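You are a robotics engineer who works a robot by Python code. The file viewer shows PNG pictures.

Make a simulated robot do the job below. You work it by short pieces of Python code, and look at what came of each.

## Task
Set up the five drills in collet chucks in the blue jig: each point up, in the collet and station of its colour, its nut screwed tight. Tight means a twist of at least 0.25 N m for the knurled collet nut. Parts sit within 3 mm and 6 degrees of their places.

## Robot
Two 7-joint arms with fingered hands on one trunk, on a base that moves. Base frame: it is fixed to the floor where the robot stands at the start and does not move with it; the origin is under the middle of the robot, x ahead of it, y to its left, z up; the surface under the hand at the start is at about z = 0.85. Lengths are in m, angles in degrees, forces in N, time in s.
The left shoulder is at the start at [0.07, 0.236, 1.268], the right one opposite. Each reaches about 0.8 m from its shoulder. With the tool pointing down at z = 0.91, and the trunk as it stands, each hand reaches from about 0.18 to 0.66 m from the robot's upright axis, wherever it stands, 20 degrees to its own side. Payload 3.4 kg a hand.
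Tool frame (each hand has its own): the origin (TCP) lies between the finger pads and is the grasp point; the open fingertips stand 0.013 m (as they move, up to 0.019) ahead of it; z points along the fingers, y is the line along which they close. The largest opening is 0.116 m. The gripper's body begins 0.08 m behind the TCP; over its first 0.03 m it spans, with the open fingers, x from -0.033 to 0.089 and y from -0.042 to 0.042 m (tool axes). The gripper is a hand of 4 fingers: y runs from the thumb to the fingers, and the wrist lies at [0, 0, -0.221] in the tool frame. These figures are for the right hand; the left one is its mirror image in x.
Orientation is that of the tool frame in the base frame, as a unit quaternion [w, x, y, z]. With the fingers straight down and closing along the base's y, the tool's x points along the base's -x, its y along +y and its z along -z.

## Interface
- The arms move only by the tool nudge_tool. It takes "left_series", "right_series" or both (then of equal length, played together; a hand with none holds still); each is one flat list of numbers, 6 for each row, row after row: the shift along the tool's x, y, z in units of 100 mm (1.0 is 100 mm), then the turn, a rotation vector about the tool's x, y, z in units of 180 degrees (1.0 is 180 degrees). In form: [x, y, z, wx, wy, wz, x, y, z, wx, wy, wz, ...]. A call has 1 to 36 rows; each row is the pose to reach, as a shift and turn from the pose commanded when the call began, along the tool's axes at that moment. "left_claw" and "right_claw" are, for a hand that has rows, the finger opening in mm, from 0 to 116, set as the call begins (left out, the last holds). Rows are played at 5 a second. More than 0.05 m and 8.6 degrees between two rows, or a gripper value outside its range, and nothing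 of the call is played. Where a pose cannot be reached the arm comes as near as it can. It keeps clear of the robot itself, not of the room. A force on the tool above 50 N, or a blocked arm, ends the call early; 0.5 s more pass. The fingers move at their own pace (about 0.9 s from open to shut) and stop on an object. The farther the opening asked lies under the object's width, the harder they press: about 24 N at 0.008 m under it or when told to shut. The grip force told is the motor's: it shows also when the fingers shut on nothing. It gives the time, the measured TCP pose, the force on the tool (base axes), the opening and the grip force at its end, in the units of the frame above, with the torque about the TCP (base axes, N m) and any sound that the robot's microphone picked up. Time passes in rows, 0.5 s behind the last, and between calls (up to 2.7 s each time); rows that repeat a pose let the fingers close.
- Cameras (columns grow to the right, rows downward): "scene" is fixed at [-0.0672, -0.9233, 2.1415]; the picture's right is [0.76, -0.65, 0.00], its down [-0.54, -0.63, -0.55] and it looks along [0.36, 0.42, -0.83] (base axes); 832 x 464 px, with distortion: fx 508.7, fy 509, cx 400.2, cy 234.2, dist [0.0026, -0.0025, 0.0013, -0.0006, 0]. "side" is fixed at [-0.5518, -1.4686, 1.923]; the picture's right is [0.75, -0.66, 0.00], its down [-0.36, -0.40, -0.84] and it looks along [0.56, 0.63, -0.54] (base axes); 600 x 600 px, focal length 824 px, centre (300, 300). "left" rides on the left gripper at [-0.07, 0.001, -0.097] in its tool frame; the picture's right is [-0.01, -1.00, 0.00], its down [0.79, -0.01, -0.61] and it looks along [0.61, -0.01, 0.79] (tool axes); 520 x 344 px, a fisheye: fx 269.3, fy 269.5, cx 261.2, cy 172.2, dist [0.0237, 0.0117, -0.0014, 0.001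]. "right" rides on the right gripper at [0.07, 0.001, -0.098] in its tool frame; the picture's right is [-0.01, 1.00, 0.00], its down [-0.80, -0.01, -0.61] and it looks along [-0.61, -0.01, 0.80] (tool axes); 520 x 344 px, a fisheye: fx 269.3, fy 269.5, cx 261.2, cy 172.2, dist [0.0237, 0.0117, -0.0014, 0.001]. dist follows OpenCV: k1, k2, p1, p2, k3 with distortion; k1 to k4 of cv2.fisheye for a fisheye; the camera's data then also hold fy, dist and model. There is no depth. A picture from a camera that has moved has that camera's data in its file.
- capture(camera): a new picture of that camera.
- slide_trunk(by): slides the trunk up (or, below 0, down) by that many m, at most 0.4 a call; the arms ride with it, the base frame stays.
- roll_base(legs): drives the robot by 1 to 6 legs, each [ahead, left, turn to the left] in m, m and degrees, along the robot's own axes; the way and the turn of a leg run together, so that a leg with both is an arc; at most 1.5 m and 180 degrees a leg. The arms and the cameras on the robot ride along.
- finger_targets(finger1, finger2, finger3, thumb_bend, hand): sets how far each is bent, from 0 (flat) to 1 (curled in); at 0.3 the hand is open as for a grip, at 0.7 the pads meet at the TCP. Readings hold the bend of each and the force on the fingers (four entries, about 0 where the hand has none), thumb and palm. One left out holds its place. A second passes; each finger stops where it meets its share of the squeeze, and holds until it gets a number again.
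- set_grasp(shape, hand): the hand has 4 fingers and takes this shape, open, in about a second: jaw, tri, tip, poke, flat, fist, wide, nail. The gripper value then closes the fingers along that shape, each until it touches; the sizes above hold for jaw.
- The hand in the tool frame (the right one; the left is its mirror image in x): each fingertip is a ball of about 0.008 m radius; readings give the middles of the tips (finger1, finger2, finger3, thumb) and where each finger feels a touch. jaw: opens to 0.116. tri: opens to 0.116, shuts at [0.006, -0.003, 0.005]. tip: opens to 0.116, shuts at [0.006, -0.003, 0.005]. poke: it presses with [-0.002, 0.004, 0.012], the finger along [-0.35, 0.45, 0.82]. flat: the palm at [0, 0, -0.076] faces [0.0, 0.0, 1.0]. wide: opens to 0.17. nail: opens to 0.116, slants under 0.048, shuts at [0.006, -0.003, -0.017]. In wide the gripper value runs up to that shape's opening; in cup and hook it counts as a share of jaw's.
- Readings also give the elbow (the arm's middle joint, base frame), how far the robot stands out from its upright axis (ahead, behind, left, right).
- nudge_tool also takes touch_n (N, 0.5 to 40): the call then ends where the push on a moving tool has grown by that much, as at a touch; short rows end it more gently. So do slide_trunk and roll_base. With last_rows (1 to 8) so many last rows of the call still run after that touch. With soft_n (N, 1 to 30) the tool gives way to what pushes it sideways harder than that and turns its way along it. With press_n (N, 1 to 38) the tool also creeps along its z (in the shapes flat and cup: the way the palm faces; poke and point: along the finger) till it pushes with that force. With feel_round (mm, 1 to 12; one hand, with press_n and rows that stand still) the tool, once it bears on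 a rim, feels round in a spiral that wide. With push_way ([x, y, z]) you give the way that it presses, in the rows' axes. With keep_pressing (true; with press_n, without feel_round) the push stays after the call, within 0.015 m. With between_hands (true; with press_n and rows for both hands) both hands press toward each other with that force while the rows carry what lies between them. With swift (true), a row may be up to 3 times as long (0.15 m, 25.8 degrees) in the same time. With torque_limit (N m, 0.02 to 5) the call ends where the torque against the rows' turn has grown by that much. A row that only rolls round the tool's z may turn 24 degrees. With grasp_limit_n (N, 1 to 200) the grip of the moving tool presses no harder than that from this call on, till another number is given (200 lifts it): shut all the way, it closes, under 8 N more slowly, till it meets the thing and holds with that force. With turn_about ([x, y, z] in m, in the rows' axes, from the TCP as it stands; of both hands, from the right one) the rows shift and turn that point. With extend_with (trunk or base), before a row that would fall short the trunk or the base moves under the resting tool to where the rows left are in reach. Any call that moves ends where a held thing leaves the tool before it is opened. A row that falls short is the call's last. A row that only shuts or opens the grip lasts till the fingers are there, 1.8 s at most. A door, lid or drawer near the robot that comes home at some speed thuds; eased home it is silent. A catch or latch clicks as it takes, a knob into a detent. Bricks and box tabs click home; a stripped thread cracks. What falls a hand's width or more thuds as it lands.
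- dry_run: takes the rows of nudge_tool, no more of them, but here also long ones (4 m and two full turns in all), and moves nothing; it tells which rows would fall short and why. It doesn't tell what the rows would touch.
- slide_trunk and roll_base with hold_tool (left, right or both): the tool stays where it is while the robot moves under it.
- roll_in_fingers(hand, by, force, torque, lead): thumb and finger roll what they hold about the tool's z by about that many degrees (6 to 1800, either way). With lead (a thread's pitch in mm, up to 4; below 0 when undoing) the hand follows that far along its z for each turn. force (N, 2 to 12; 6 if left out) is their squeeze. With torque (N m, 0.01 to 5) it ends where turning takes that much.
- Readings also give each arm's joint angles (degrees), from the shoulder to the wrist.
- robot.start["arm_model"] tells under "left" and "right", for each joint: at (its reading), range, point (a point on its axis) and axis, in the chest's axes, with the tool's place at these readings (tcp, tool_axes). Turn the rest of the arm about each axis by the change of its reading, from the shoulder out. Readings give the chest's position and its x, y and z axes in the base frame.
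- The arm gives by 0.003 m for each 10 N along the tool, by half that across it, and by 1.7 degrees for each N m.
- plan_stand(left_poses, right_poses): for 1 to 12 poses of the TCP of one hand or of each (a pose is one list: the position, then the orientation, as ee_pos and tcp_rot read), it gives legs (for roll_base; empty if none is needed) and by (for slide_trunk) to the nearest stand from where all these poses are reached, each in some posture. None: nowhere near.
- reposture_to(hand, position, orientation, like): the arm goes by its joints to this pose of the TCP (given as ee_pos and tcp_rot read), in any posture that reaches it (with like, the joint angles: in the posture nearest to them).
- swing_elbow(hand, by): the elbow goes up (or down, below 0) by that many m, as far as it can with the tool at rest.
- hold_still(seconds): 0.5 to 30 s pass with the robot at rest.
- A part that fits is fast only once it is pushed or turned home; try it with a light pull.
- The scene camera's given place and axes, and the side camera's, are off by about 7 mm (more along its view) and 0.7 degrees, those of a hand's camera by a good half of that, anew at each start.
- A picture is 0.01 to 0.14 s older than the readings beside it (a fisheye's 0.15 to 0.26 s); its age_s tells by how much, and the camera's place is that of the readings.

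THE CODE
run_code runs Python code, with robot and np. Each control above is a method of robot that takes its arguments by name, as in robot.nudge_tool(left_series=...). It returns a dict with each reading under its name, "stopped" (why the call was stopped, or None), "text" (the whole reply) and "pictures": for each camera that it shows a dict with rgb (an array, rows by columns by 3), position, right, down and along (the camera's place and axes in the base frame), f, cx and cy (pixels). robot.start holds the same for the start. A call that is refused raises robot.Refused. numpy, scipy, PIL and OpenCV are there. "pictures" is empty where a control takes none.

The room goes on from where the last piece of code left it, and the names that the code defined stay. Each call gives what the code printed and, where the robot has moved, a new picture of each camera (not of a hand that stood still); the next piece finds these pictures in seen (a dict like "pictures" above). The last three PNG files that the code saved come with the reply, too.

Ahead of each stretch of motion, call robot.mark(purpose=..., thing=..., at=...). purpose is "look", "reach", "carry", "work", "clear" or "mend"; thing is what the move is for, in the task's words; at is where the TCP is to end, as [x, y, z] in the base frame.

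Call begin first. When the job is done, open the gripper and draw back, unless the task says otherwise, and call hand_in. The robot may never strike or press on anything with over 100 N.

Request:
begin()

```text
The code runs in /workdir/runs/start0.
t: 0.0
left_ee_pos: [0.4102, -0.0304, 1.1443]
left_tcp_rot: [0.0, 0.0, 1.0, 0.001]
left_force: [-0.3, 0.9, 0.0]
left_ft_torque: [-0.03, -0.05, 0.0]
left_gripper_width: 0.1162
left_grasp_force: 0.1
left_shape: jaw
left_bend: [0.3, 0.3, 0.3, 0.3]
left_finger forces: [0.0, 0.1, 0.1, 0.0, 0.1, 0.0]
left_fingertips: [[-0.019, 0.0654, 0.0045], [0.0183, 0.0661, 0.005], [0.0192, -0.0659, 0.0053], [-0.0188, -0.0661, 0.0047]]
left_joint angles: [96.6, 11.5, -79.9, 92.7, -82.9, 101.0, -7.5]
left_elbow: [0.343, 0.2634, 1.3048]
right_ee_pos: [0.2594, -0.3979, 1.1942]
right_tcp_rot: [-0.001, -0.001, 1.0, 0.001]
right_force: [-0.1, 0.4, 0.3]
right_ft_torque: [-0.01, -0.05, 0.02]
right_gripper_width: 0.1159
right_grasp_force: 0.0
right_shape: jaw
right_bend: [0.3, 0.3, 0.3, 0.3]
right_finger forces: [0.0, 0.0, 0.1, 0.1, 0.0, 0.1]
right_fingertips: [[0.019, 0.0657, 0.0056], [-0.0194, 0.0657, 0.0051], [-0.02, -0.0664, 0.0056], [0.0184, -0.0652, 0.0041]]
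right_joint angles: [52.4, 127.8, -32.0, 132.4, -56.1, 93.2, 107.0]
right_elbow: [-0.0382, -0.4619, 1.3834]
trunk travel left (down, up): [-0.775, 0.165]
robot x, y, heading: [-0.0, -0.0037, -0.2]
stands out: [0.506, 0.263, 0.32, 0.536]
chest position: [0.0016, -0.0011, 1.2694]
chest axes: [[1.0, 0.0, -0.0018], [0.0, 1.0, 0.0014], [0.0018, -0.0014, 1.0]]
at 0 s; pictures: scene, right, left, side
```

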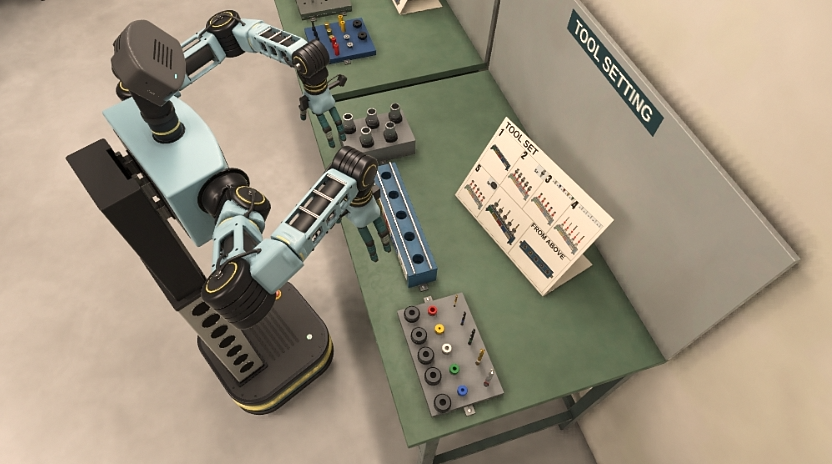

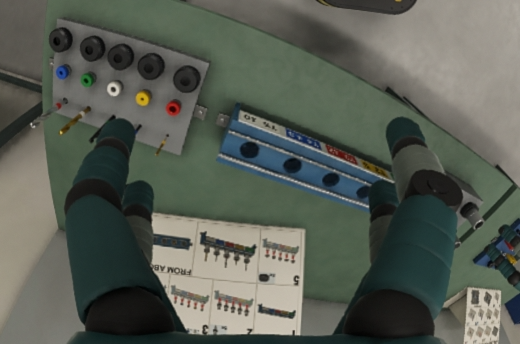

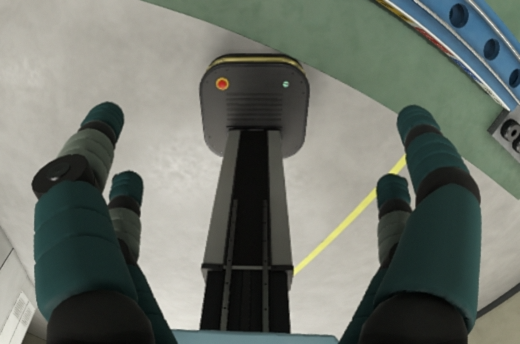

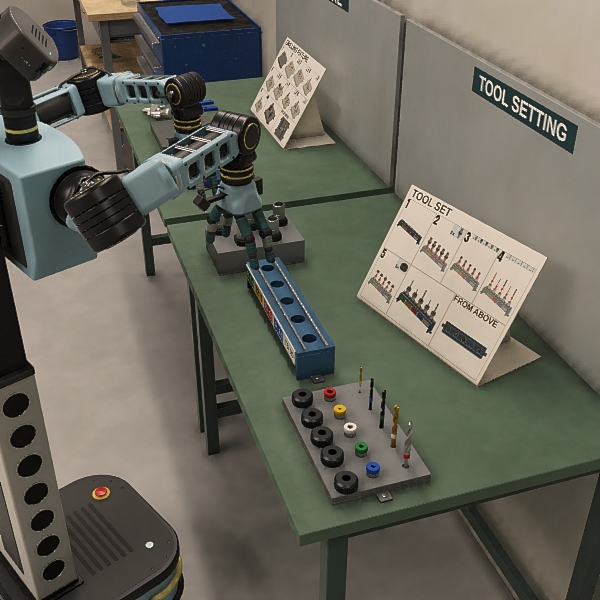

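```python
from PIL import Image
import cv2, os
S=robot.start
print(S.keys())
for k,p in S['pictures'].items():
    print(k,{a:(b if a!='rgb' else b.shape) for a,b in p.items()})
print(S['arm_model'])
def crop(p,box,sc,name):
    rgb=p['rgb'] if isinstance(p,dict) else p
    im=Image.fromarray(rgb).crop(box); im=im.resize((int(im.width*sc),int(im.height*sc)),Image.BICUBIC); im.save(name)
P0=S['pictures']
crop(P0['side'],(345,175,555,395),5,'a.png')
crop(P0['side'],(195,190,445,510),4,'b.png')
crop(P0['scene'],(320,90,620,430),4,'c.png')
```

```text
dict_keys(['stopped', 'text', 't', 'left_ee_pos', 'left_tcp_rot', 'left_force', 'left_ft_torque', 'left_gripper_width', 'left_grasp_force', 'left_shape', 'left_bend', 'left_finger forces', 'left_fingertips', 'left_joint angles', 'left_elbow', 'right_ee_pos', 'right_tcp_rot', 'right_force', 'right_ft_torque', 'right_gripper_width', 'right_grasp_force', 'right_shape', 'right_bend', 'right_finger forces', 'right_fingertips', 'right_joint angles', 'right_elbow', 'trunk travel left (down, up)', 'robot x, y, heading', 'stands out', 'chest position', 'chest axes', 'pictures', 'arm_model'])
scene {'position': array([-0.0672, -0.9233,  2.1415]), 'right': array([ 0.7581, -0.6521,  0.    ]), 'down': array([-0.5441, -0.6326, -0.5511]), 'along': array([ 0.3594,  0.4178, -0.8344]), 'f': 508.7, 'cx': 400.2, 'cy': 234.2, 'fy': 509.0, 'dist': array([ 0.0026, -0.0025,  0.0013, -0.0006,  0.    ]), 'model': 'radial', 'age_s': 0.023, 'rgb': (464, 832, 3)}
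right {'position': array([ 0.1901, -0.397 ,  1.2898]), 'right': array([ 8.2e-03,  1.0e+00, -7.0e-04]), 'down': array([ 0.7952, -0.006 ,  0.6063]), 'along': array([ 0.6063, -0.0056, -0.7952]), 'f': 269.3, 'cx': 261.2, 'cy': 172.2, 'fy': 269.5, 'dist': array([ 0.0237,  0.0117, -0.0014,  0.001 ]), 'model': 'fisheye', 'age_s': 0.214, 'rgb': (344, 520, 3)}
left {'position': array([ 0.4793, -0.0293,  1.2419]), 'right': array([ 0.0084, -1.    , -0.0015]), 'down': array([-0.7942, -0.0076,  0.6076]), 'along': array([-0.6075, -0.0039, -0.7942]), 'f': 269.3, 'cx': 261.2, 'cy': 172.2, 'fy': 269.5, 'dist': array([ 0.0237,  0.0117, -0.0014,  0.001 ]), 'model': 'fisheye', 'age_s': 0.243, 'rgb': (344, 520, 3)}
side {'position': array([-0.5518, -1.4686,  1.923 ]), 'right': array([ 0.7495, -0.662 ,  0.    ]), 'down': array([-0.3551, -0.402 , -0.844 ]), 'along': array([ 0.5587,  0.6325, -0.5364]), 'f': 824.2, 'cx': 300.0, 'cy': 300.0, 'age_s': 0.026, 'rgb': (600, 600, 3)}
{'left': {'at': [96.58, 11.47, -79.93, 92.74, -82.95, 100.96, -7.5], 'range': [[-66.0, 170.0], [-23.0, 147.0], [-147.0, 147.0], [2.0, 144.0], [-164.0, 164.0], [-115.0, 115.0], [-172.0, 172.0]], 'point': [[0.0678, 0.171, 0.0], [0.0678, 0.2379, -0.0001], [0.1476, 0.2542, 0.0092], [0.339, 0.2647, 0.0366], [0.3795, 0.1746, 0.0588], [0.4058, -0.0263, 0.0985], [0.4059, -0.0264, 0.0435]], 'axis': [[0.0, -1.0, 0.0014], [-0.1163, 0.0014, 0.9932], [-0.9734, -0.199, -0.1137], [0.149, -0.1728, -0.9736], [-0.1274, 0.9731, -0.1922], [0.9915, 0.1304, 0.0025], [-0.0028, 0.0018, 1.0]], 'slides': [False, False, False, False, False, False, False], 'tcp': [0.4064, -0.0267, -0.123], 'tool_axes': [[-1.0, 0.0002, -0.0028], [0.0002, 1.0, -0.0018], [0.0028, -0.0018, -1.0]]}, 'right': {'at': [52.44, 127.78, -32.0, 132.36, -56.14, 93.19, 106.99], 'range':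 [[-66.0, 170.0], [-23.0, 147.0], [-147.0, 147.0], [2.0, 144.0], [-164.0, 164.0], [-115.0, 115.0], [-172.0, 172.0]], 'point': [[0.0678, -0.1674, 0.0005], [0.0678, -0.2343, 0.0005], [0.0279, -0.2991, 0.0312], [-0.0409, -0.4596, 0.1148], [0.0579, -0.4541, 0.1364], [0.2549, -0.3937, 0.1483], [0.255, -0.3938, 0.0933]], 'axis': [[0.0, -1.0, 0.0014], [-0.6082, -0.0011, -0.7938], [-0.4863, -0.7898, 0.3738], [-0.2096, 0.5207, 0.8276], [0.9545, 0.2927, 0.0576], [-0.293, 0.9561, -0.0026], [0.0027, -0.0019, -1.0]], 'slides': [False, False, False, False, False, False, False], 'tcp': [0.2554, -0.3941, -0.0731], 'tool_axes': [[-1.0, -0.0009, -0.0027], [-0.0009, 1.0, -0.0019], [0.0027, -0.0019, -1.0]]}}
at 0 s; pictures: a.png, b.png, c.png
```

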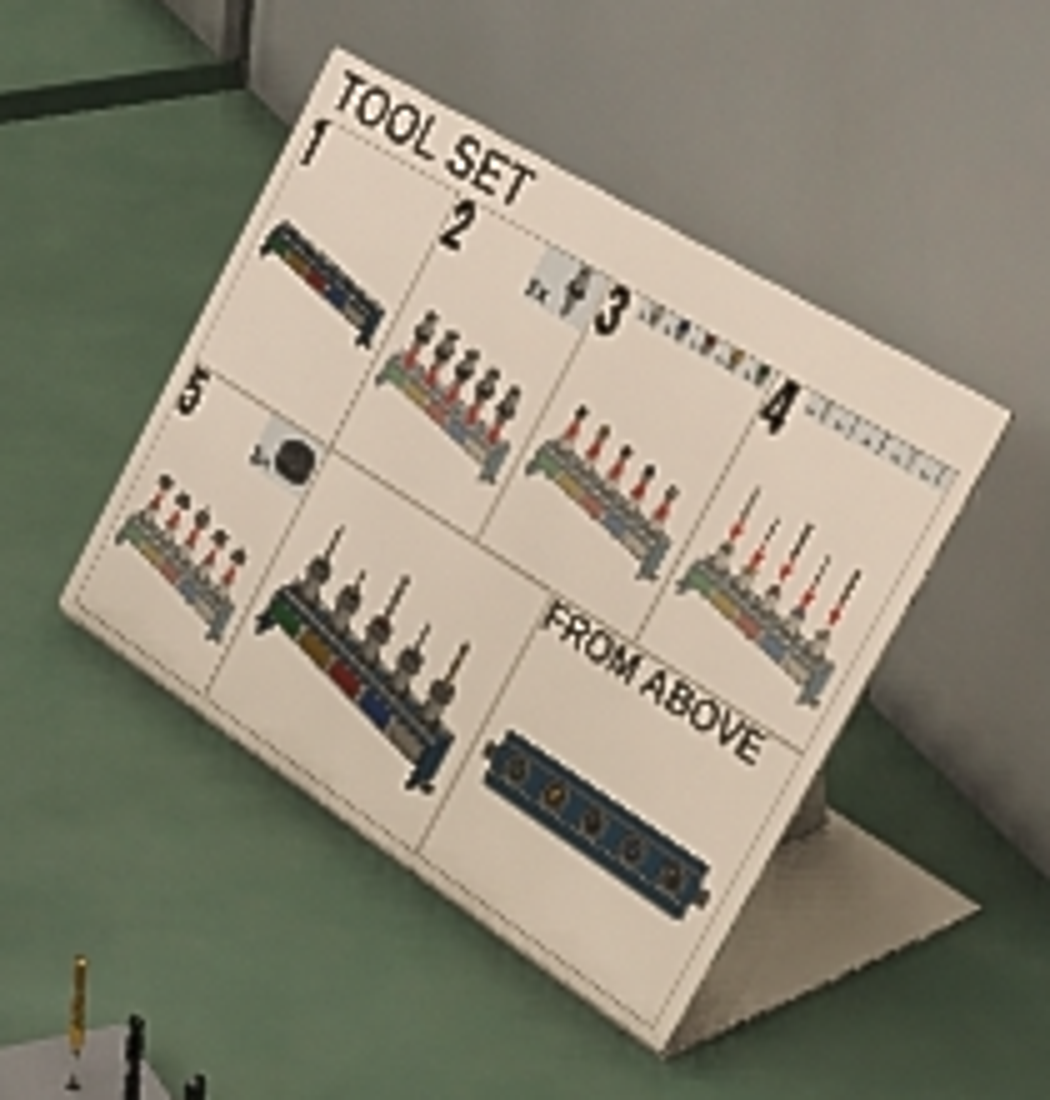

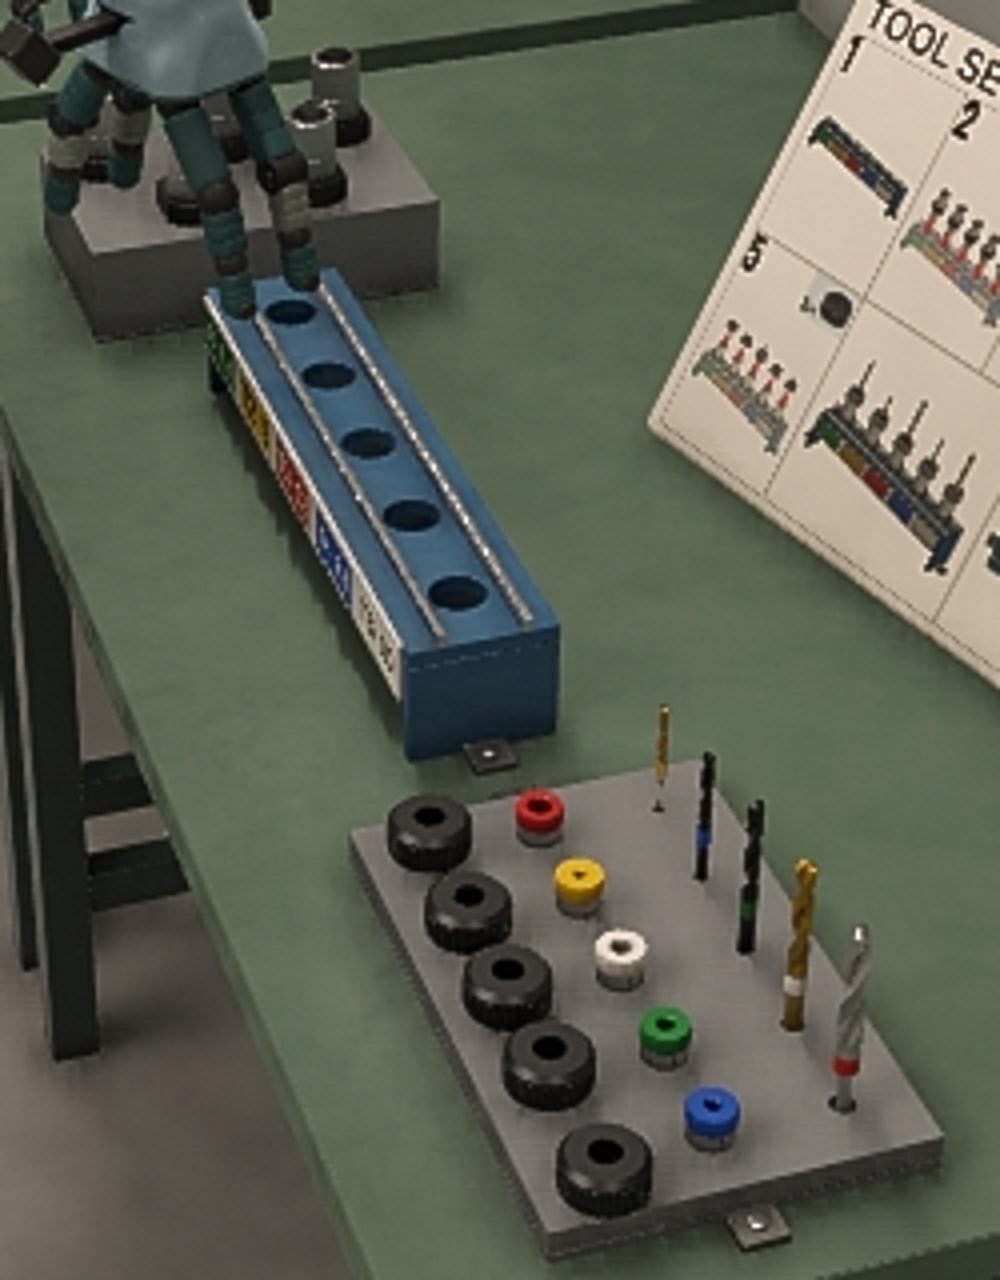

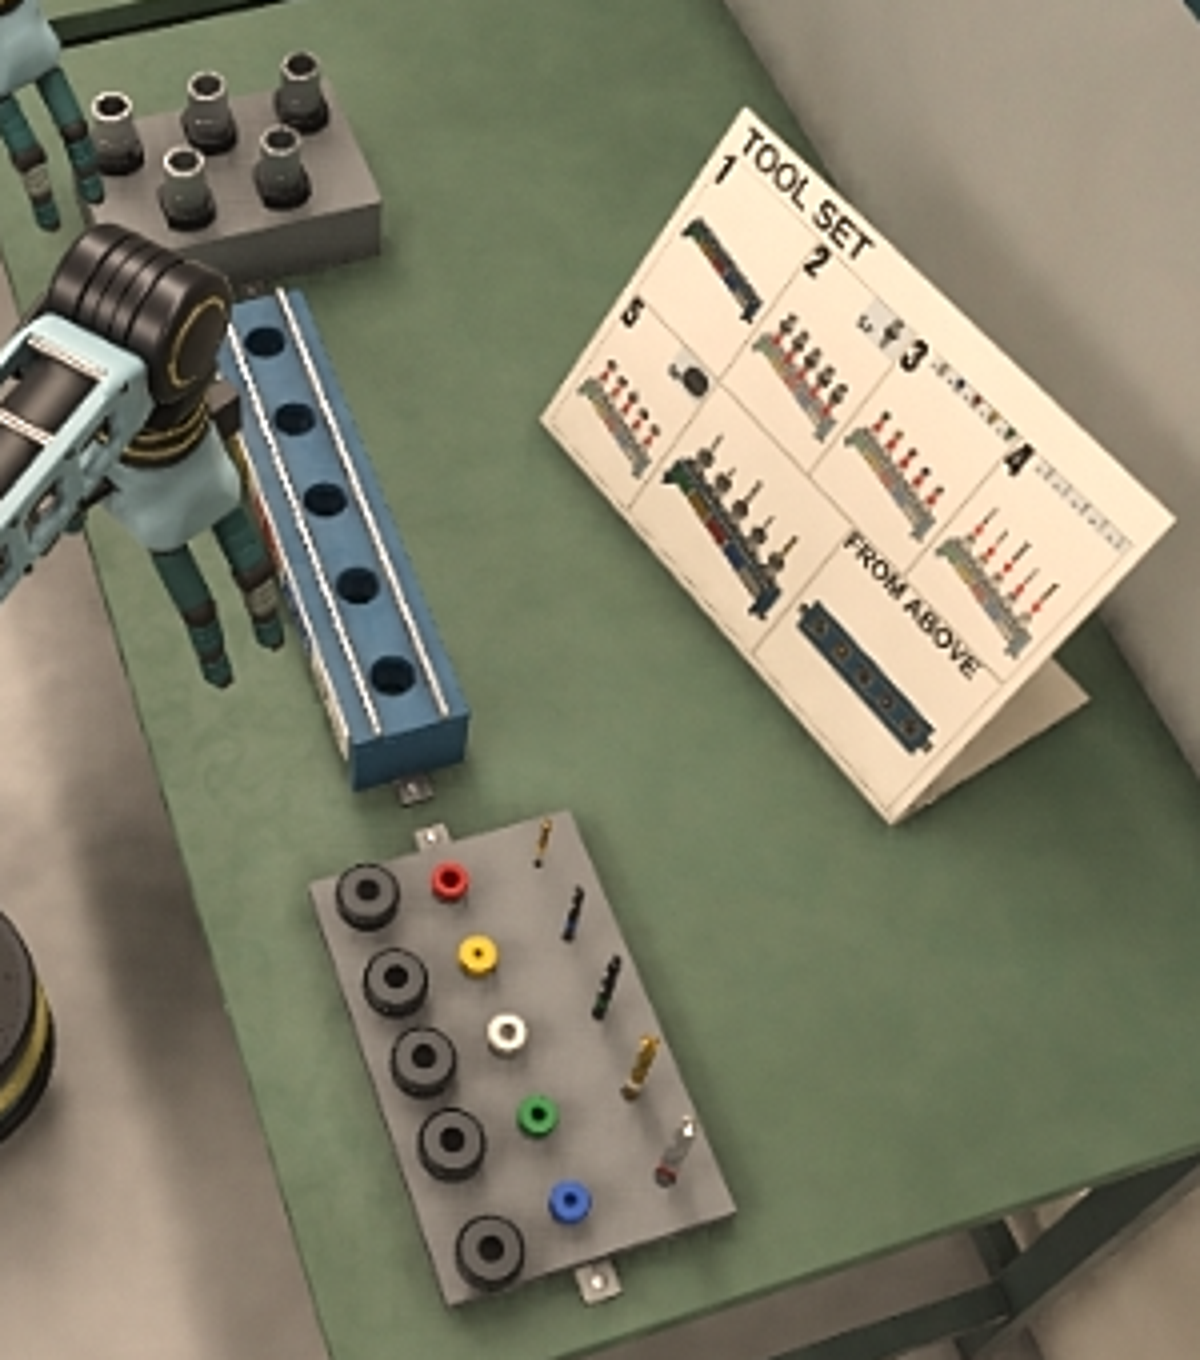

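```python
import time
def cap(cam,n=1):
    ps=[robot.capture(camera=cam)['pictures'][cam] for i in range(n)]
    p=dict(ps[-1]); p['rgb']=np.clip(np.mean([q['rgb'].astype(float) for q in ps],0)+.5,0,255).astype(np.uint8)
    return p
t0=time.time()
A0={c:cap(c,6) for c in ['scene','side','right','left']}
print(time.time()-t0)
crop(A0['right'],(20,0,260,180),5,'a.png')
crop(A0['right'],(200,80,520,260),4,'b.png')
crop(A0['right'],(140,200,320,344),6,'c.png')
im=Image.open('c.png').rotate(180); im.save('c.png')
```

```text
21.77930760383606
at 0 s; pictures: a.png, b.png, c.png
```

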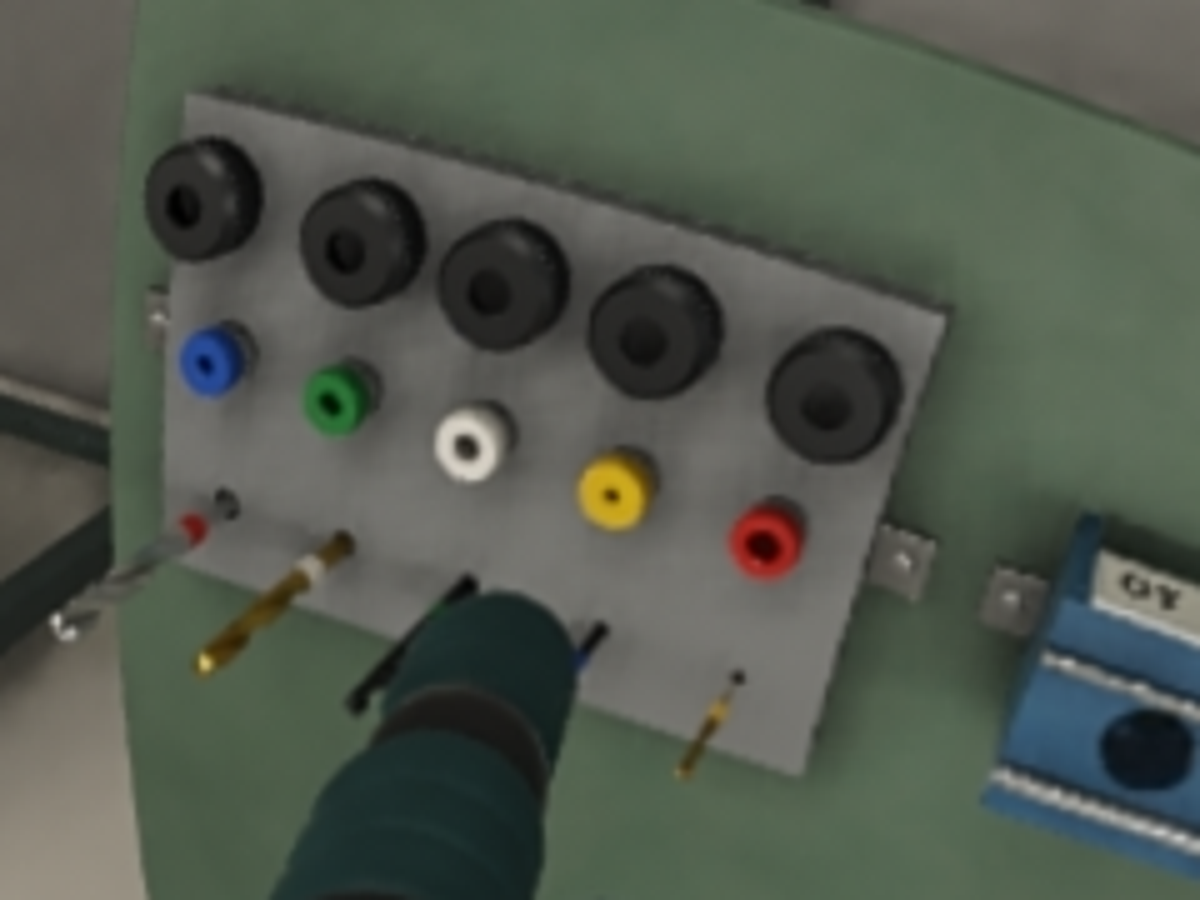

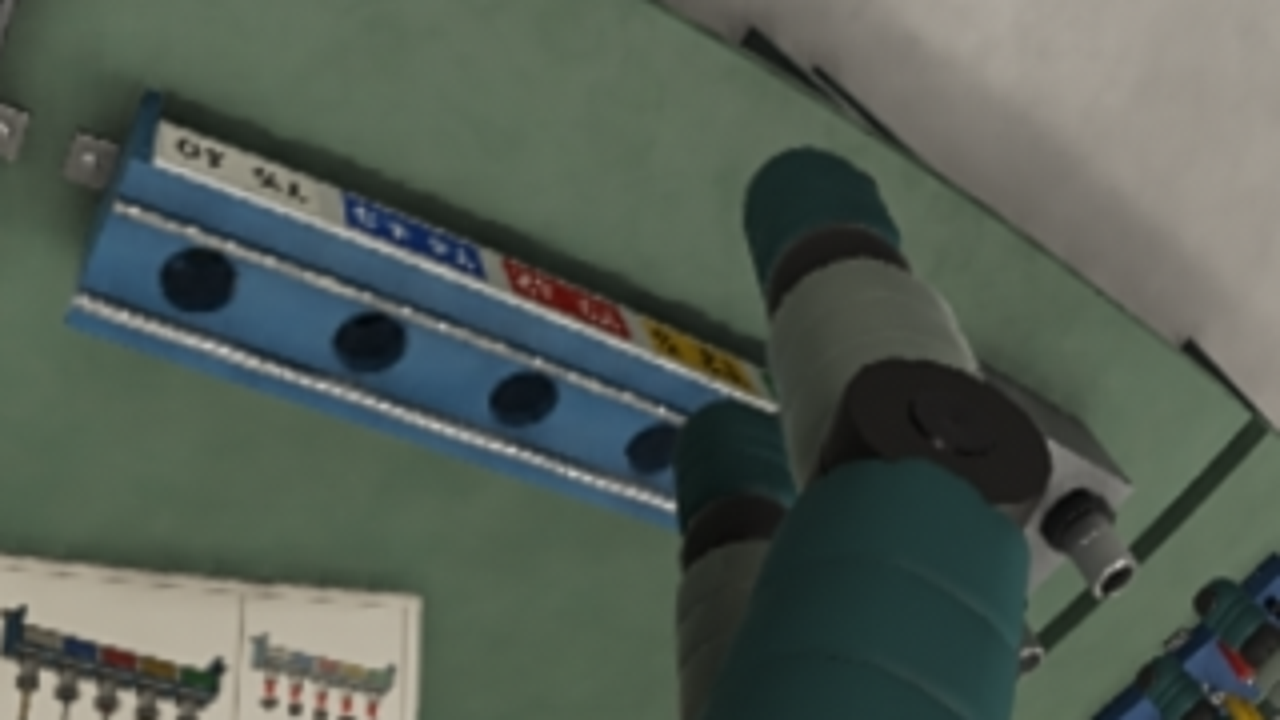

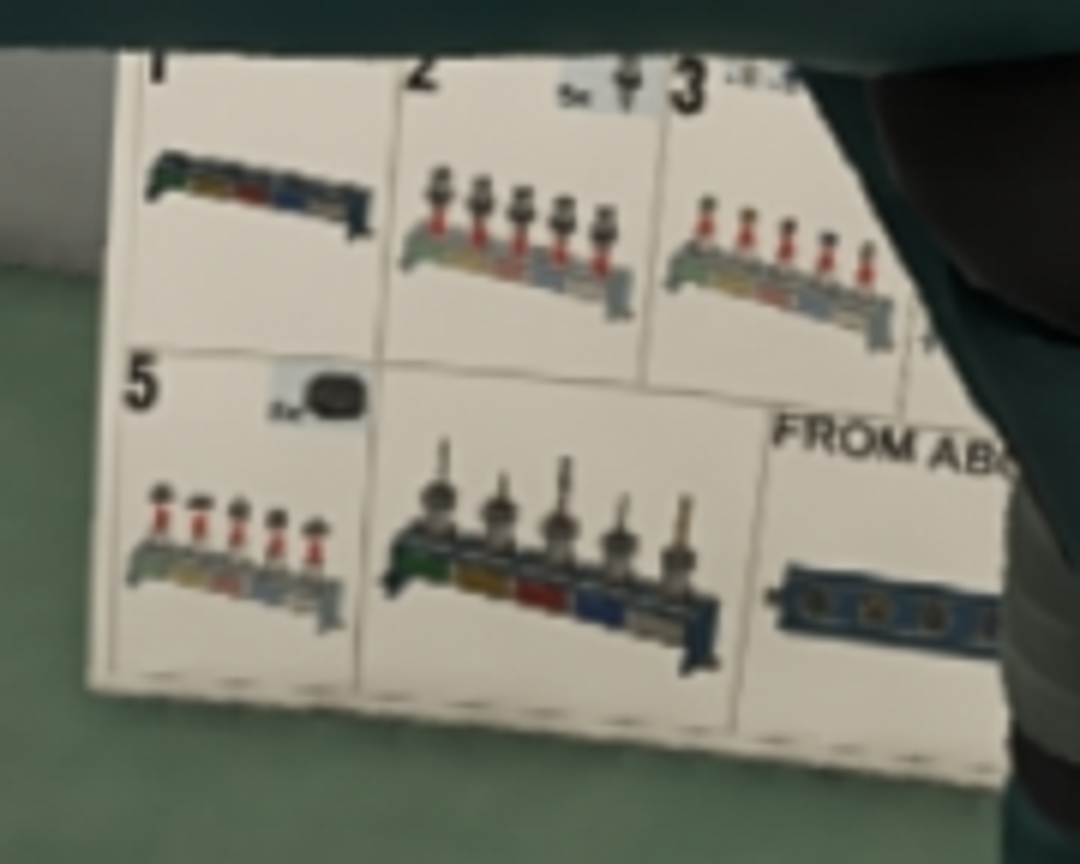

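```python
from scipy.spatial.transform import Rotation as Rot
from scipy.optimize import least_squares
from PIL import ImageDraw
np.set_printoptions(precision=4,suppress=True,linewidth=160)
def camR(p):
    R=np.array([p['right'],p['down'],p['along']],float)
    u,s,vt=np.linalg.svd(R); return u@vt
def proj(p,X):
    X=np.atleast_2d(np.array(X,float)); c=(X-np.array(p['position']))@camR(p).T
    fx=p['f']; fy=p.get('fy',fx); m=p.get('model')
    if m=='fisheye':
        r=np.hypot(c[:,0],c[:,1])+1e-12; th=np.arctan2(r,c[:,2]); k=p['dist']
        td=th*(1+k[0]*th**2+k[1]*th**4+k[2]*th**6+k[3]*th**8)
        x=c[:,0]/r*td; y=c[:,1]/r*td
    else:
        x=c[:,0]/c[:,2]; y=c[:,1]/c[:,2]
        if m=='radial':
            k1,k2,p1,p2,k3=p['dist']; r2=x*x+y*y; g=1+k1*r2+k2*r2**2+k3*r2**3
            x,y=x*g+2*p1*x*y+p2*(r2+2*x*x), y*g+p1*(r2+2*y*y)+2*p2*x*y
    return np.c_[fx*x+p['cx'],fy*y+p['cy']]
def ray(p,uv):
    uv=np.atleast_2d(np.array(uv,float)); fx=p['f']; fy=p.get('fy',fx); m=p.get('model')
    x=(uv[:,0]-p['cx'])/fx; y=(uv[:,1]-p['cy'])/fy
    if m=='fisheye':
        td=np.hypot(x,y)+1e-12; th=td.copy(); k=p['dist']
        for i in range(20): th=td/(1+k[0]*th**2+k[1]*th**4+k[2]*th**6+k[3]*th**8)
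        d=np.c_[x/td*np.sin(th),y/td*np.sin(th),np.cos(th)]
    else:
        if m=='radial':
            k1,k2,p1,p2,k3=p['dist']; x0,y0=x.copy(),y.copy()
            for i in range(10):
                r2=x*x+y*y; g=1+k1*r2+k2*r2**2+k3*r2**3
                x,y=(x0-(2*p1*x*y+p2*(r2+2*x*x)))/g,(y0-(p1*(r2+2*y*y)+2*p2*x*y))/g
        d=np.c_[x,y,np.ones_like(x)]; d/=np.linalg.norm(d,axis=1)[:,None]
    return d@camR(p)
def onz(p,uv,z):
    d=ray(p,uv); o=np.array(p['position']); t=(z-o[2])/d[:,2]; return o+d*t[:,None]
def tri(obs):
    A=np.zeros((3,3)); b=np.zeros(3)
    for p,uv in obs:
        d=ray(p,uv)[0]; M=np.eye(3)-np.outer(d,d); w=(p['f']/ (0.3 if p.get('model')=='fisheye' else 1.7))**2
        A+=w*M; b+=w*M@np.array(p['position'])
    X=np.linalg.solve(A,b)
    return X,[ (proj(p,X)[0]-np.array(uv)).round(1).tolist() for p,uv in obs]
def uncrop(pt,box,sc): return (np.array(pt,float)+.5)/sc-.5+np.array(box[:2])
crop(A0['scene'],(325,90,425,170),12,'a.png')
crop(A0['side'],(270,350,440,510),7,'b.png')
crop(A0['left'],(400,0,520,180),6,'c.png')
bs=(195,190,445,510); bc=(320,90,620,430); br=(20,0,260,180)
pts={'nut1':((430,816),(367,890),(826,407)),'nut2':((469,895),(395,976),(644,341)),'nut3':((507,969),(423,1056),(489,292)),'nut4':((549,1047),(452,1140),(345,251)),'nut5':((605,1152),(490,1248),(183,205)),
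'cr':((540,805),(450,880),(764,546)),'cy':((579,875),(478,954),(611,495)),'cw':((622,947),(507,1031),(466,447)),'cg':((666,1024),(538,1114),(331,403)),'cb':((713,1105),(570,1200),(205,364))}
for k,(a,b,c) in pts.items():
    print(k,*tri([(A0['side'],uncrop(a,bs,4)),(A0['scene'],uncrop(b,bc,4)),(A0['right'],uncrop(c,br,5))]))
br2=(200,80,520,260)
for a,b,c in [((458,593),(393,675),(198,280)),((411,515),(357,585),(369,342)),((368,442),(325,499),(523,398))]:
    print('hole',*tri([(A0['side'],uncrop(a,bs,4)),(A0['scene'],uncrop(b,bc,4)),(A0['right'],uncrop(c,br2,4))]))
```

```text
nut1 [ 0.3121 -0.5143  0.8939] [[5.8, -4.0], [-3.3, 6.1], [1.1, -1.3]]
nut2 [ 0.2859 -0.571   0.8934] [[5.6, -4.1], [-3.5, 6.2], [1.0, -1.2]]
nut3 [ 0.2635 -0.6219  0.8933] [[5.6, -4.2], [-3.8, 6.3], [0.9, -1.1]]
nut4 [ 0.2419 -0.6729  0.8929] [[5.6, -4.3], [-3.7, 6.1], [0.9, -1.1]]
nut5 [ 0.2144 -0.7364  0.8921] [[5.2, -4.4], [-3.8, 6.6], [0.8, -0.9]]
cr [ 0.3588 -0.5428  0.893 ] [[5.2, -4.0], [-3.8, 5.6], [0.8, -1.1]]
cy [ 0.337  -0.5937  0.8925] [[5.3, -4.3], [-3.8, 6.0], [0.8, -1.1]]
cw [ 0.3152 -0.6445  0.8921] [[5.0, -4.3], [-3.8, 6.4], [0.8, -0.9]]
cg [ 0.2932 -0.6953  0.8913] [[4.9, -4.2], [-4.0, 6.2], [0.7, -0.9]]
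cb [ 0.2711 -0.7463  0.8912] [[4.8, -4.3], [-4.0, 6.3], [0.7, -0.8]]
hole [ 0.4181 -0.4167  0.9288] [[5.3, -3.9], [-4.0, 6.3], [1.0, -1.1]]
hole [ 0.4473 -0.3471  0.9307] [[5.5, -3.8], [-3.6, 6.4], [1.1, -1.1]]
hole [ 0.4775 -0.2771  0.9312] [[5.7, -3.4], [-3.6, 6.7], [1.2, -1.0]]
at 0 s; pictures: a.png, b.png, c.png
```

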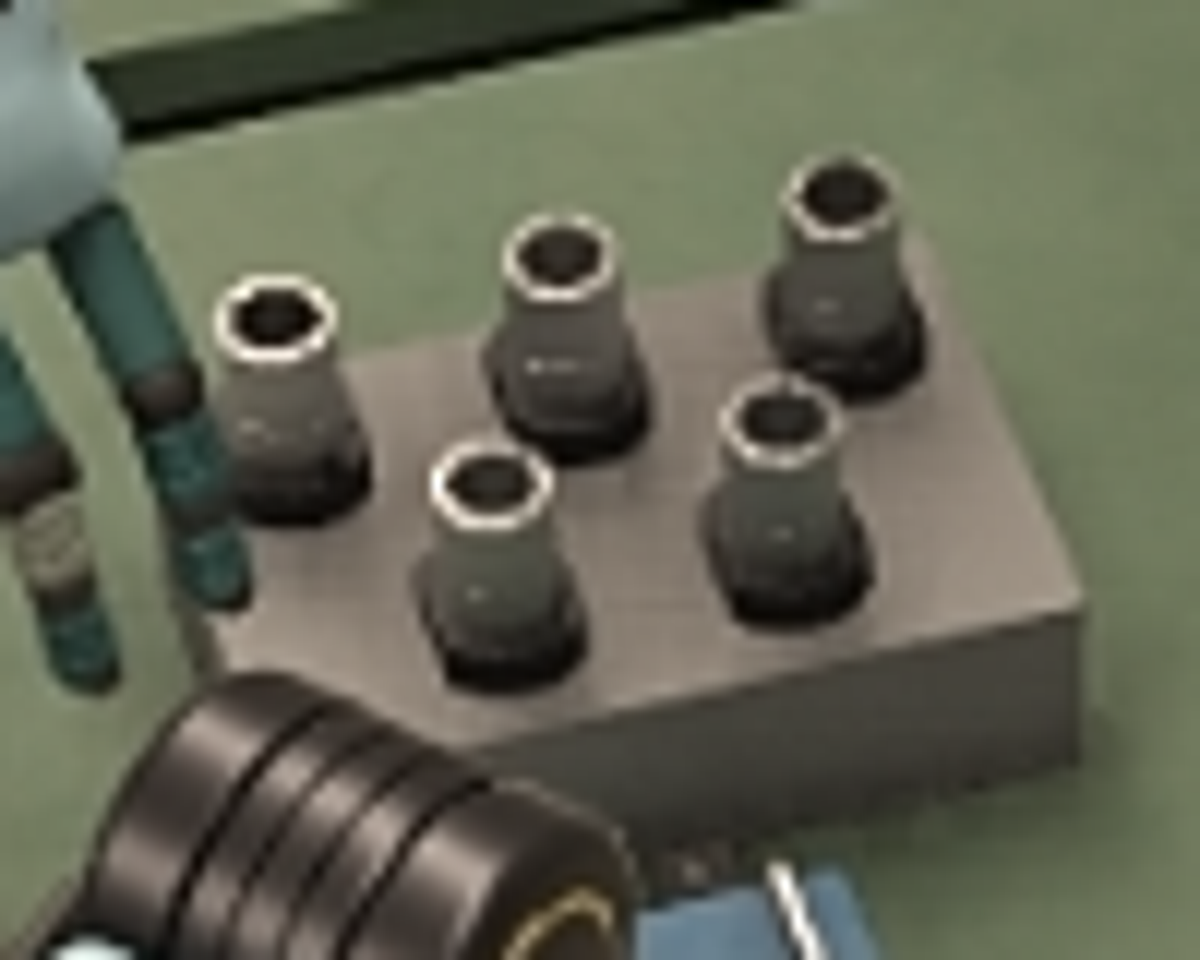

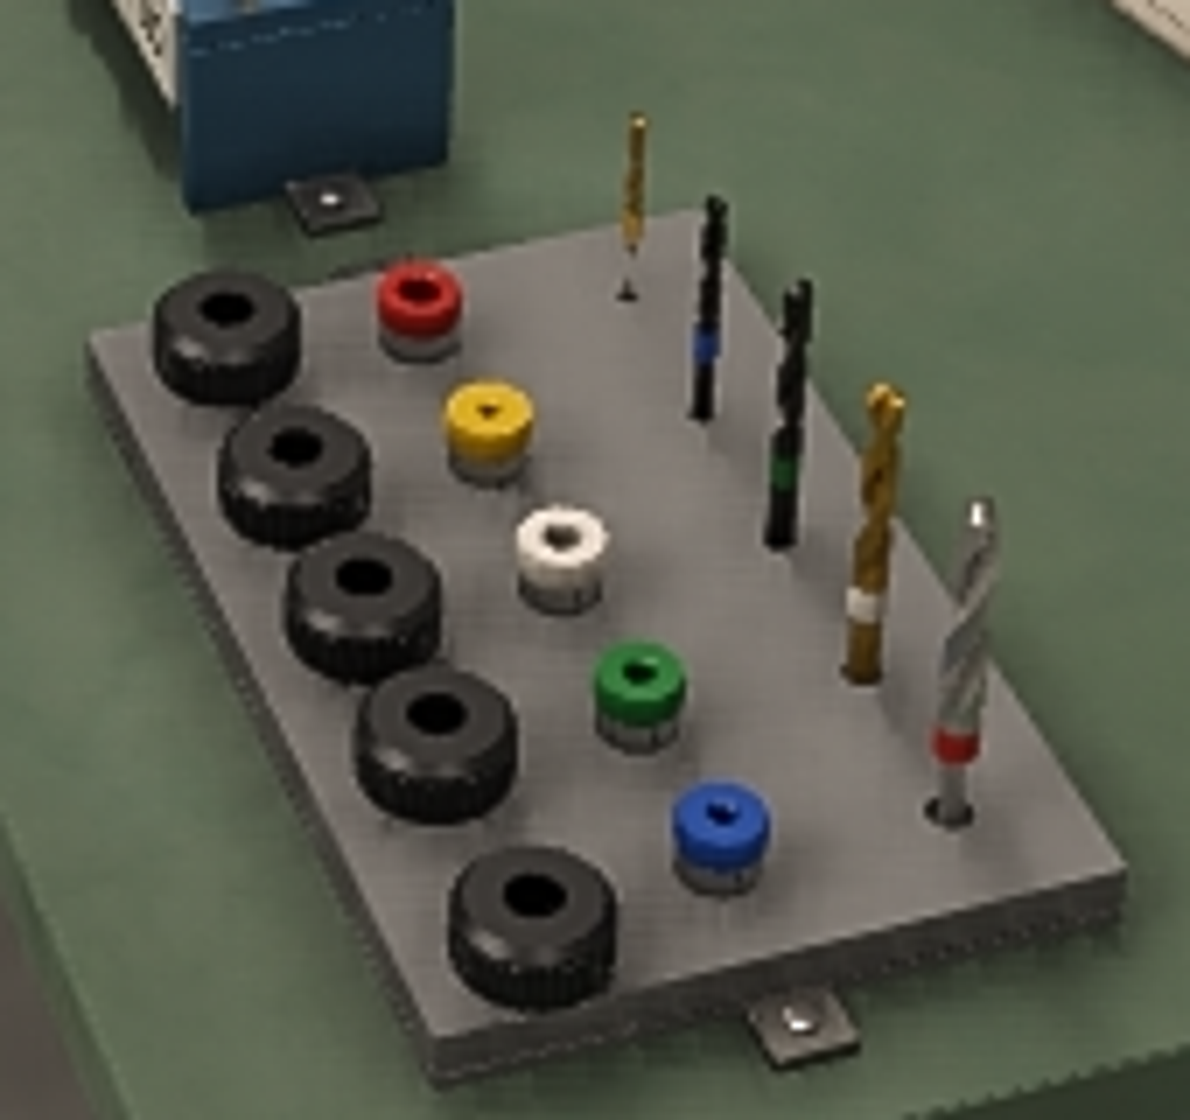

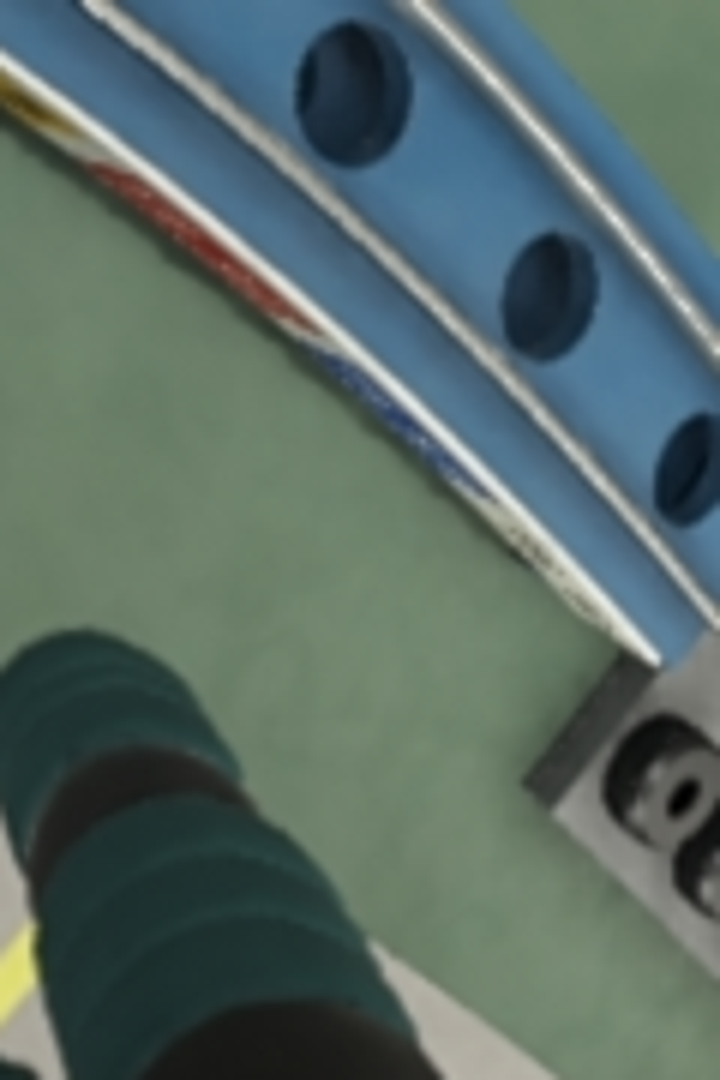

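```python
def q2R(q): return Rot.from_quat([q[1],q[2],q[3],q[0]]).as_matrix()
def R2q(R):
    x,y,z,w=Rot.from_matrix(R).as_quat(); return [float(w),float(x),float(y),float(z)]
def tips(st,h):
    return np.array(st[h+'_ee_pos'])+np.array(st[h+'_fingertips'])@q2R(st[h+'_tcp_rot']).T
def circ(c,r,n=48,ax=(0,0,1)):
    ax=np.array(ax,float); ax/=np.linalg.norm(ax); u=np.cross(ax,[0,1,0]) if abs(ax[1])<.9 else np.cross(ax,[1,0,0]); u/=np.linalg.norm(u); v=np.cross(ax,u)
    t=np.linspace(0,2*np.pi,n); return np.array(c)+r*(np.outer(np.cos(t),u)+np.outer(np.sin(t),v))
def ball(p,c,r): return circ(c,r,ax=np.array(c)-np.array(p['position']))
def show(p,box,sc,name,curves=(),pts=(),gamma=1.0):
    rgb=p['rgb']
    if gamma!=1: rgb=(255*(rgb/255.)**gamma).astype(np.uint8)
    im=Image.fromarray(rgb).crop(box); im=im.resize((int(im.width*sc),int(im.height*sc)),Image.BICUBIC); d=ImageDraw.Draw(im)
    f=lambda uv:(uv-np.array(box[:2])+.5)*sc-.5
    cols=['red','lime','cyan','magenta','yellow','orange']
    for i,c in enumerate(curves):
        d.line([tuple(x) for x in f(proj(p,c))],fill=cols[i%6],width=1)
    for X in pts:
        u,v=f(proj(p,X))[0]; d.line([u-5,v,u+5,v],fill='red'); d.line([u,v-5,u,v+5],fill='red')
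    if name: im.save(name)
    return im
def hcat(ims,name):
    W=sum(i.width for i in ims); H=max(i.height for i in ims); o=Image.new('RGB',(W,H)); x=0
    for i in ims: o.paste(i,(x,0)); x+=i.width
    if name: o.save(name)
    return o
def vcat(ims,name):
    W=max(i.width for i in ims); H=sum(i.height for i in ims); o=Image.new('RGB',(W,H)); y=0
    for i in ims: o.paste(i,(0,y)); y+=i.height
    if name: o.save(name)
    return o
ims=[show(A0[h],(40,80,480,260),3,None,[ball(A0[h],t,.008) for t in tips(S,h)]) for h in ['right','left']]
vcat(ims,'a.png')
T=list(tips(S,'right'))+list(tips(S,'left'))
show(A0['scene'],(290,100,410,280),6,'b.png',[ball(A0['scene'],t,.008) for t in T])
show(A0['side'],(150,130,320,290),7,'c.png',[ball(A0['side'],t,.008) for t in T])
```

```text
at 0 s; pictures: a.png, b.png, c.png
```

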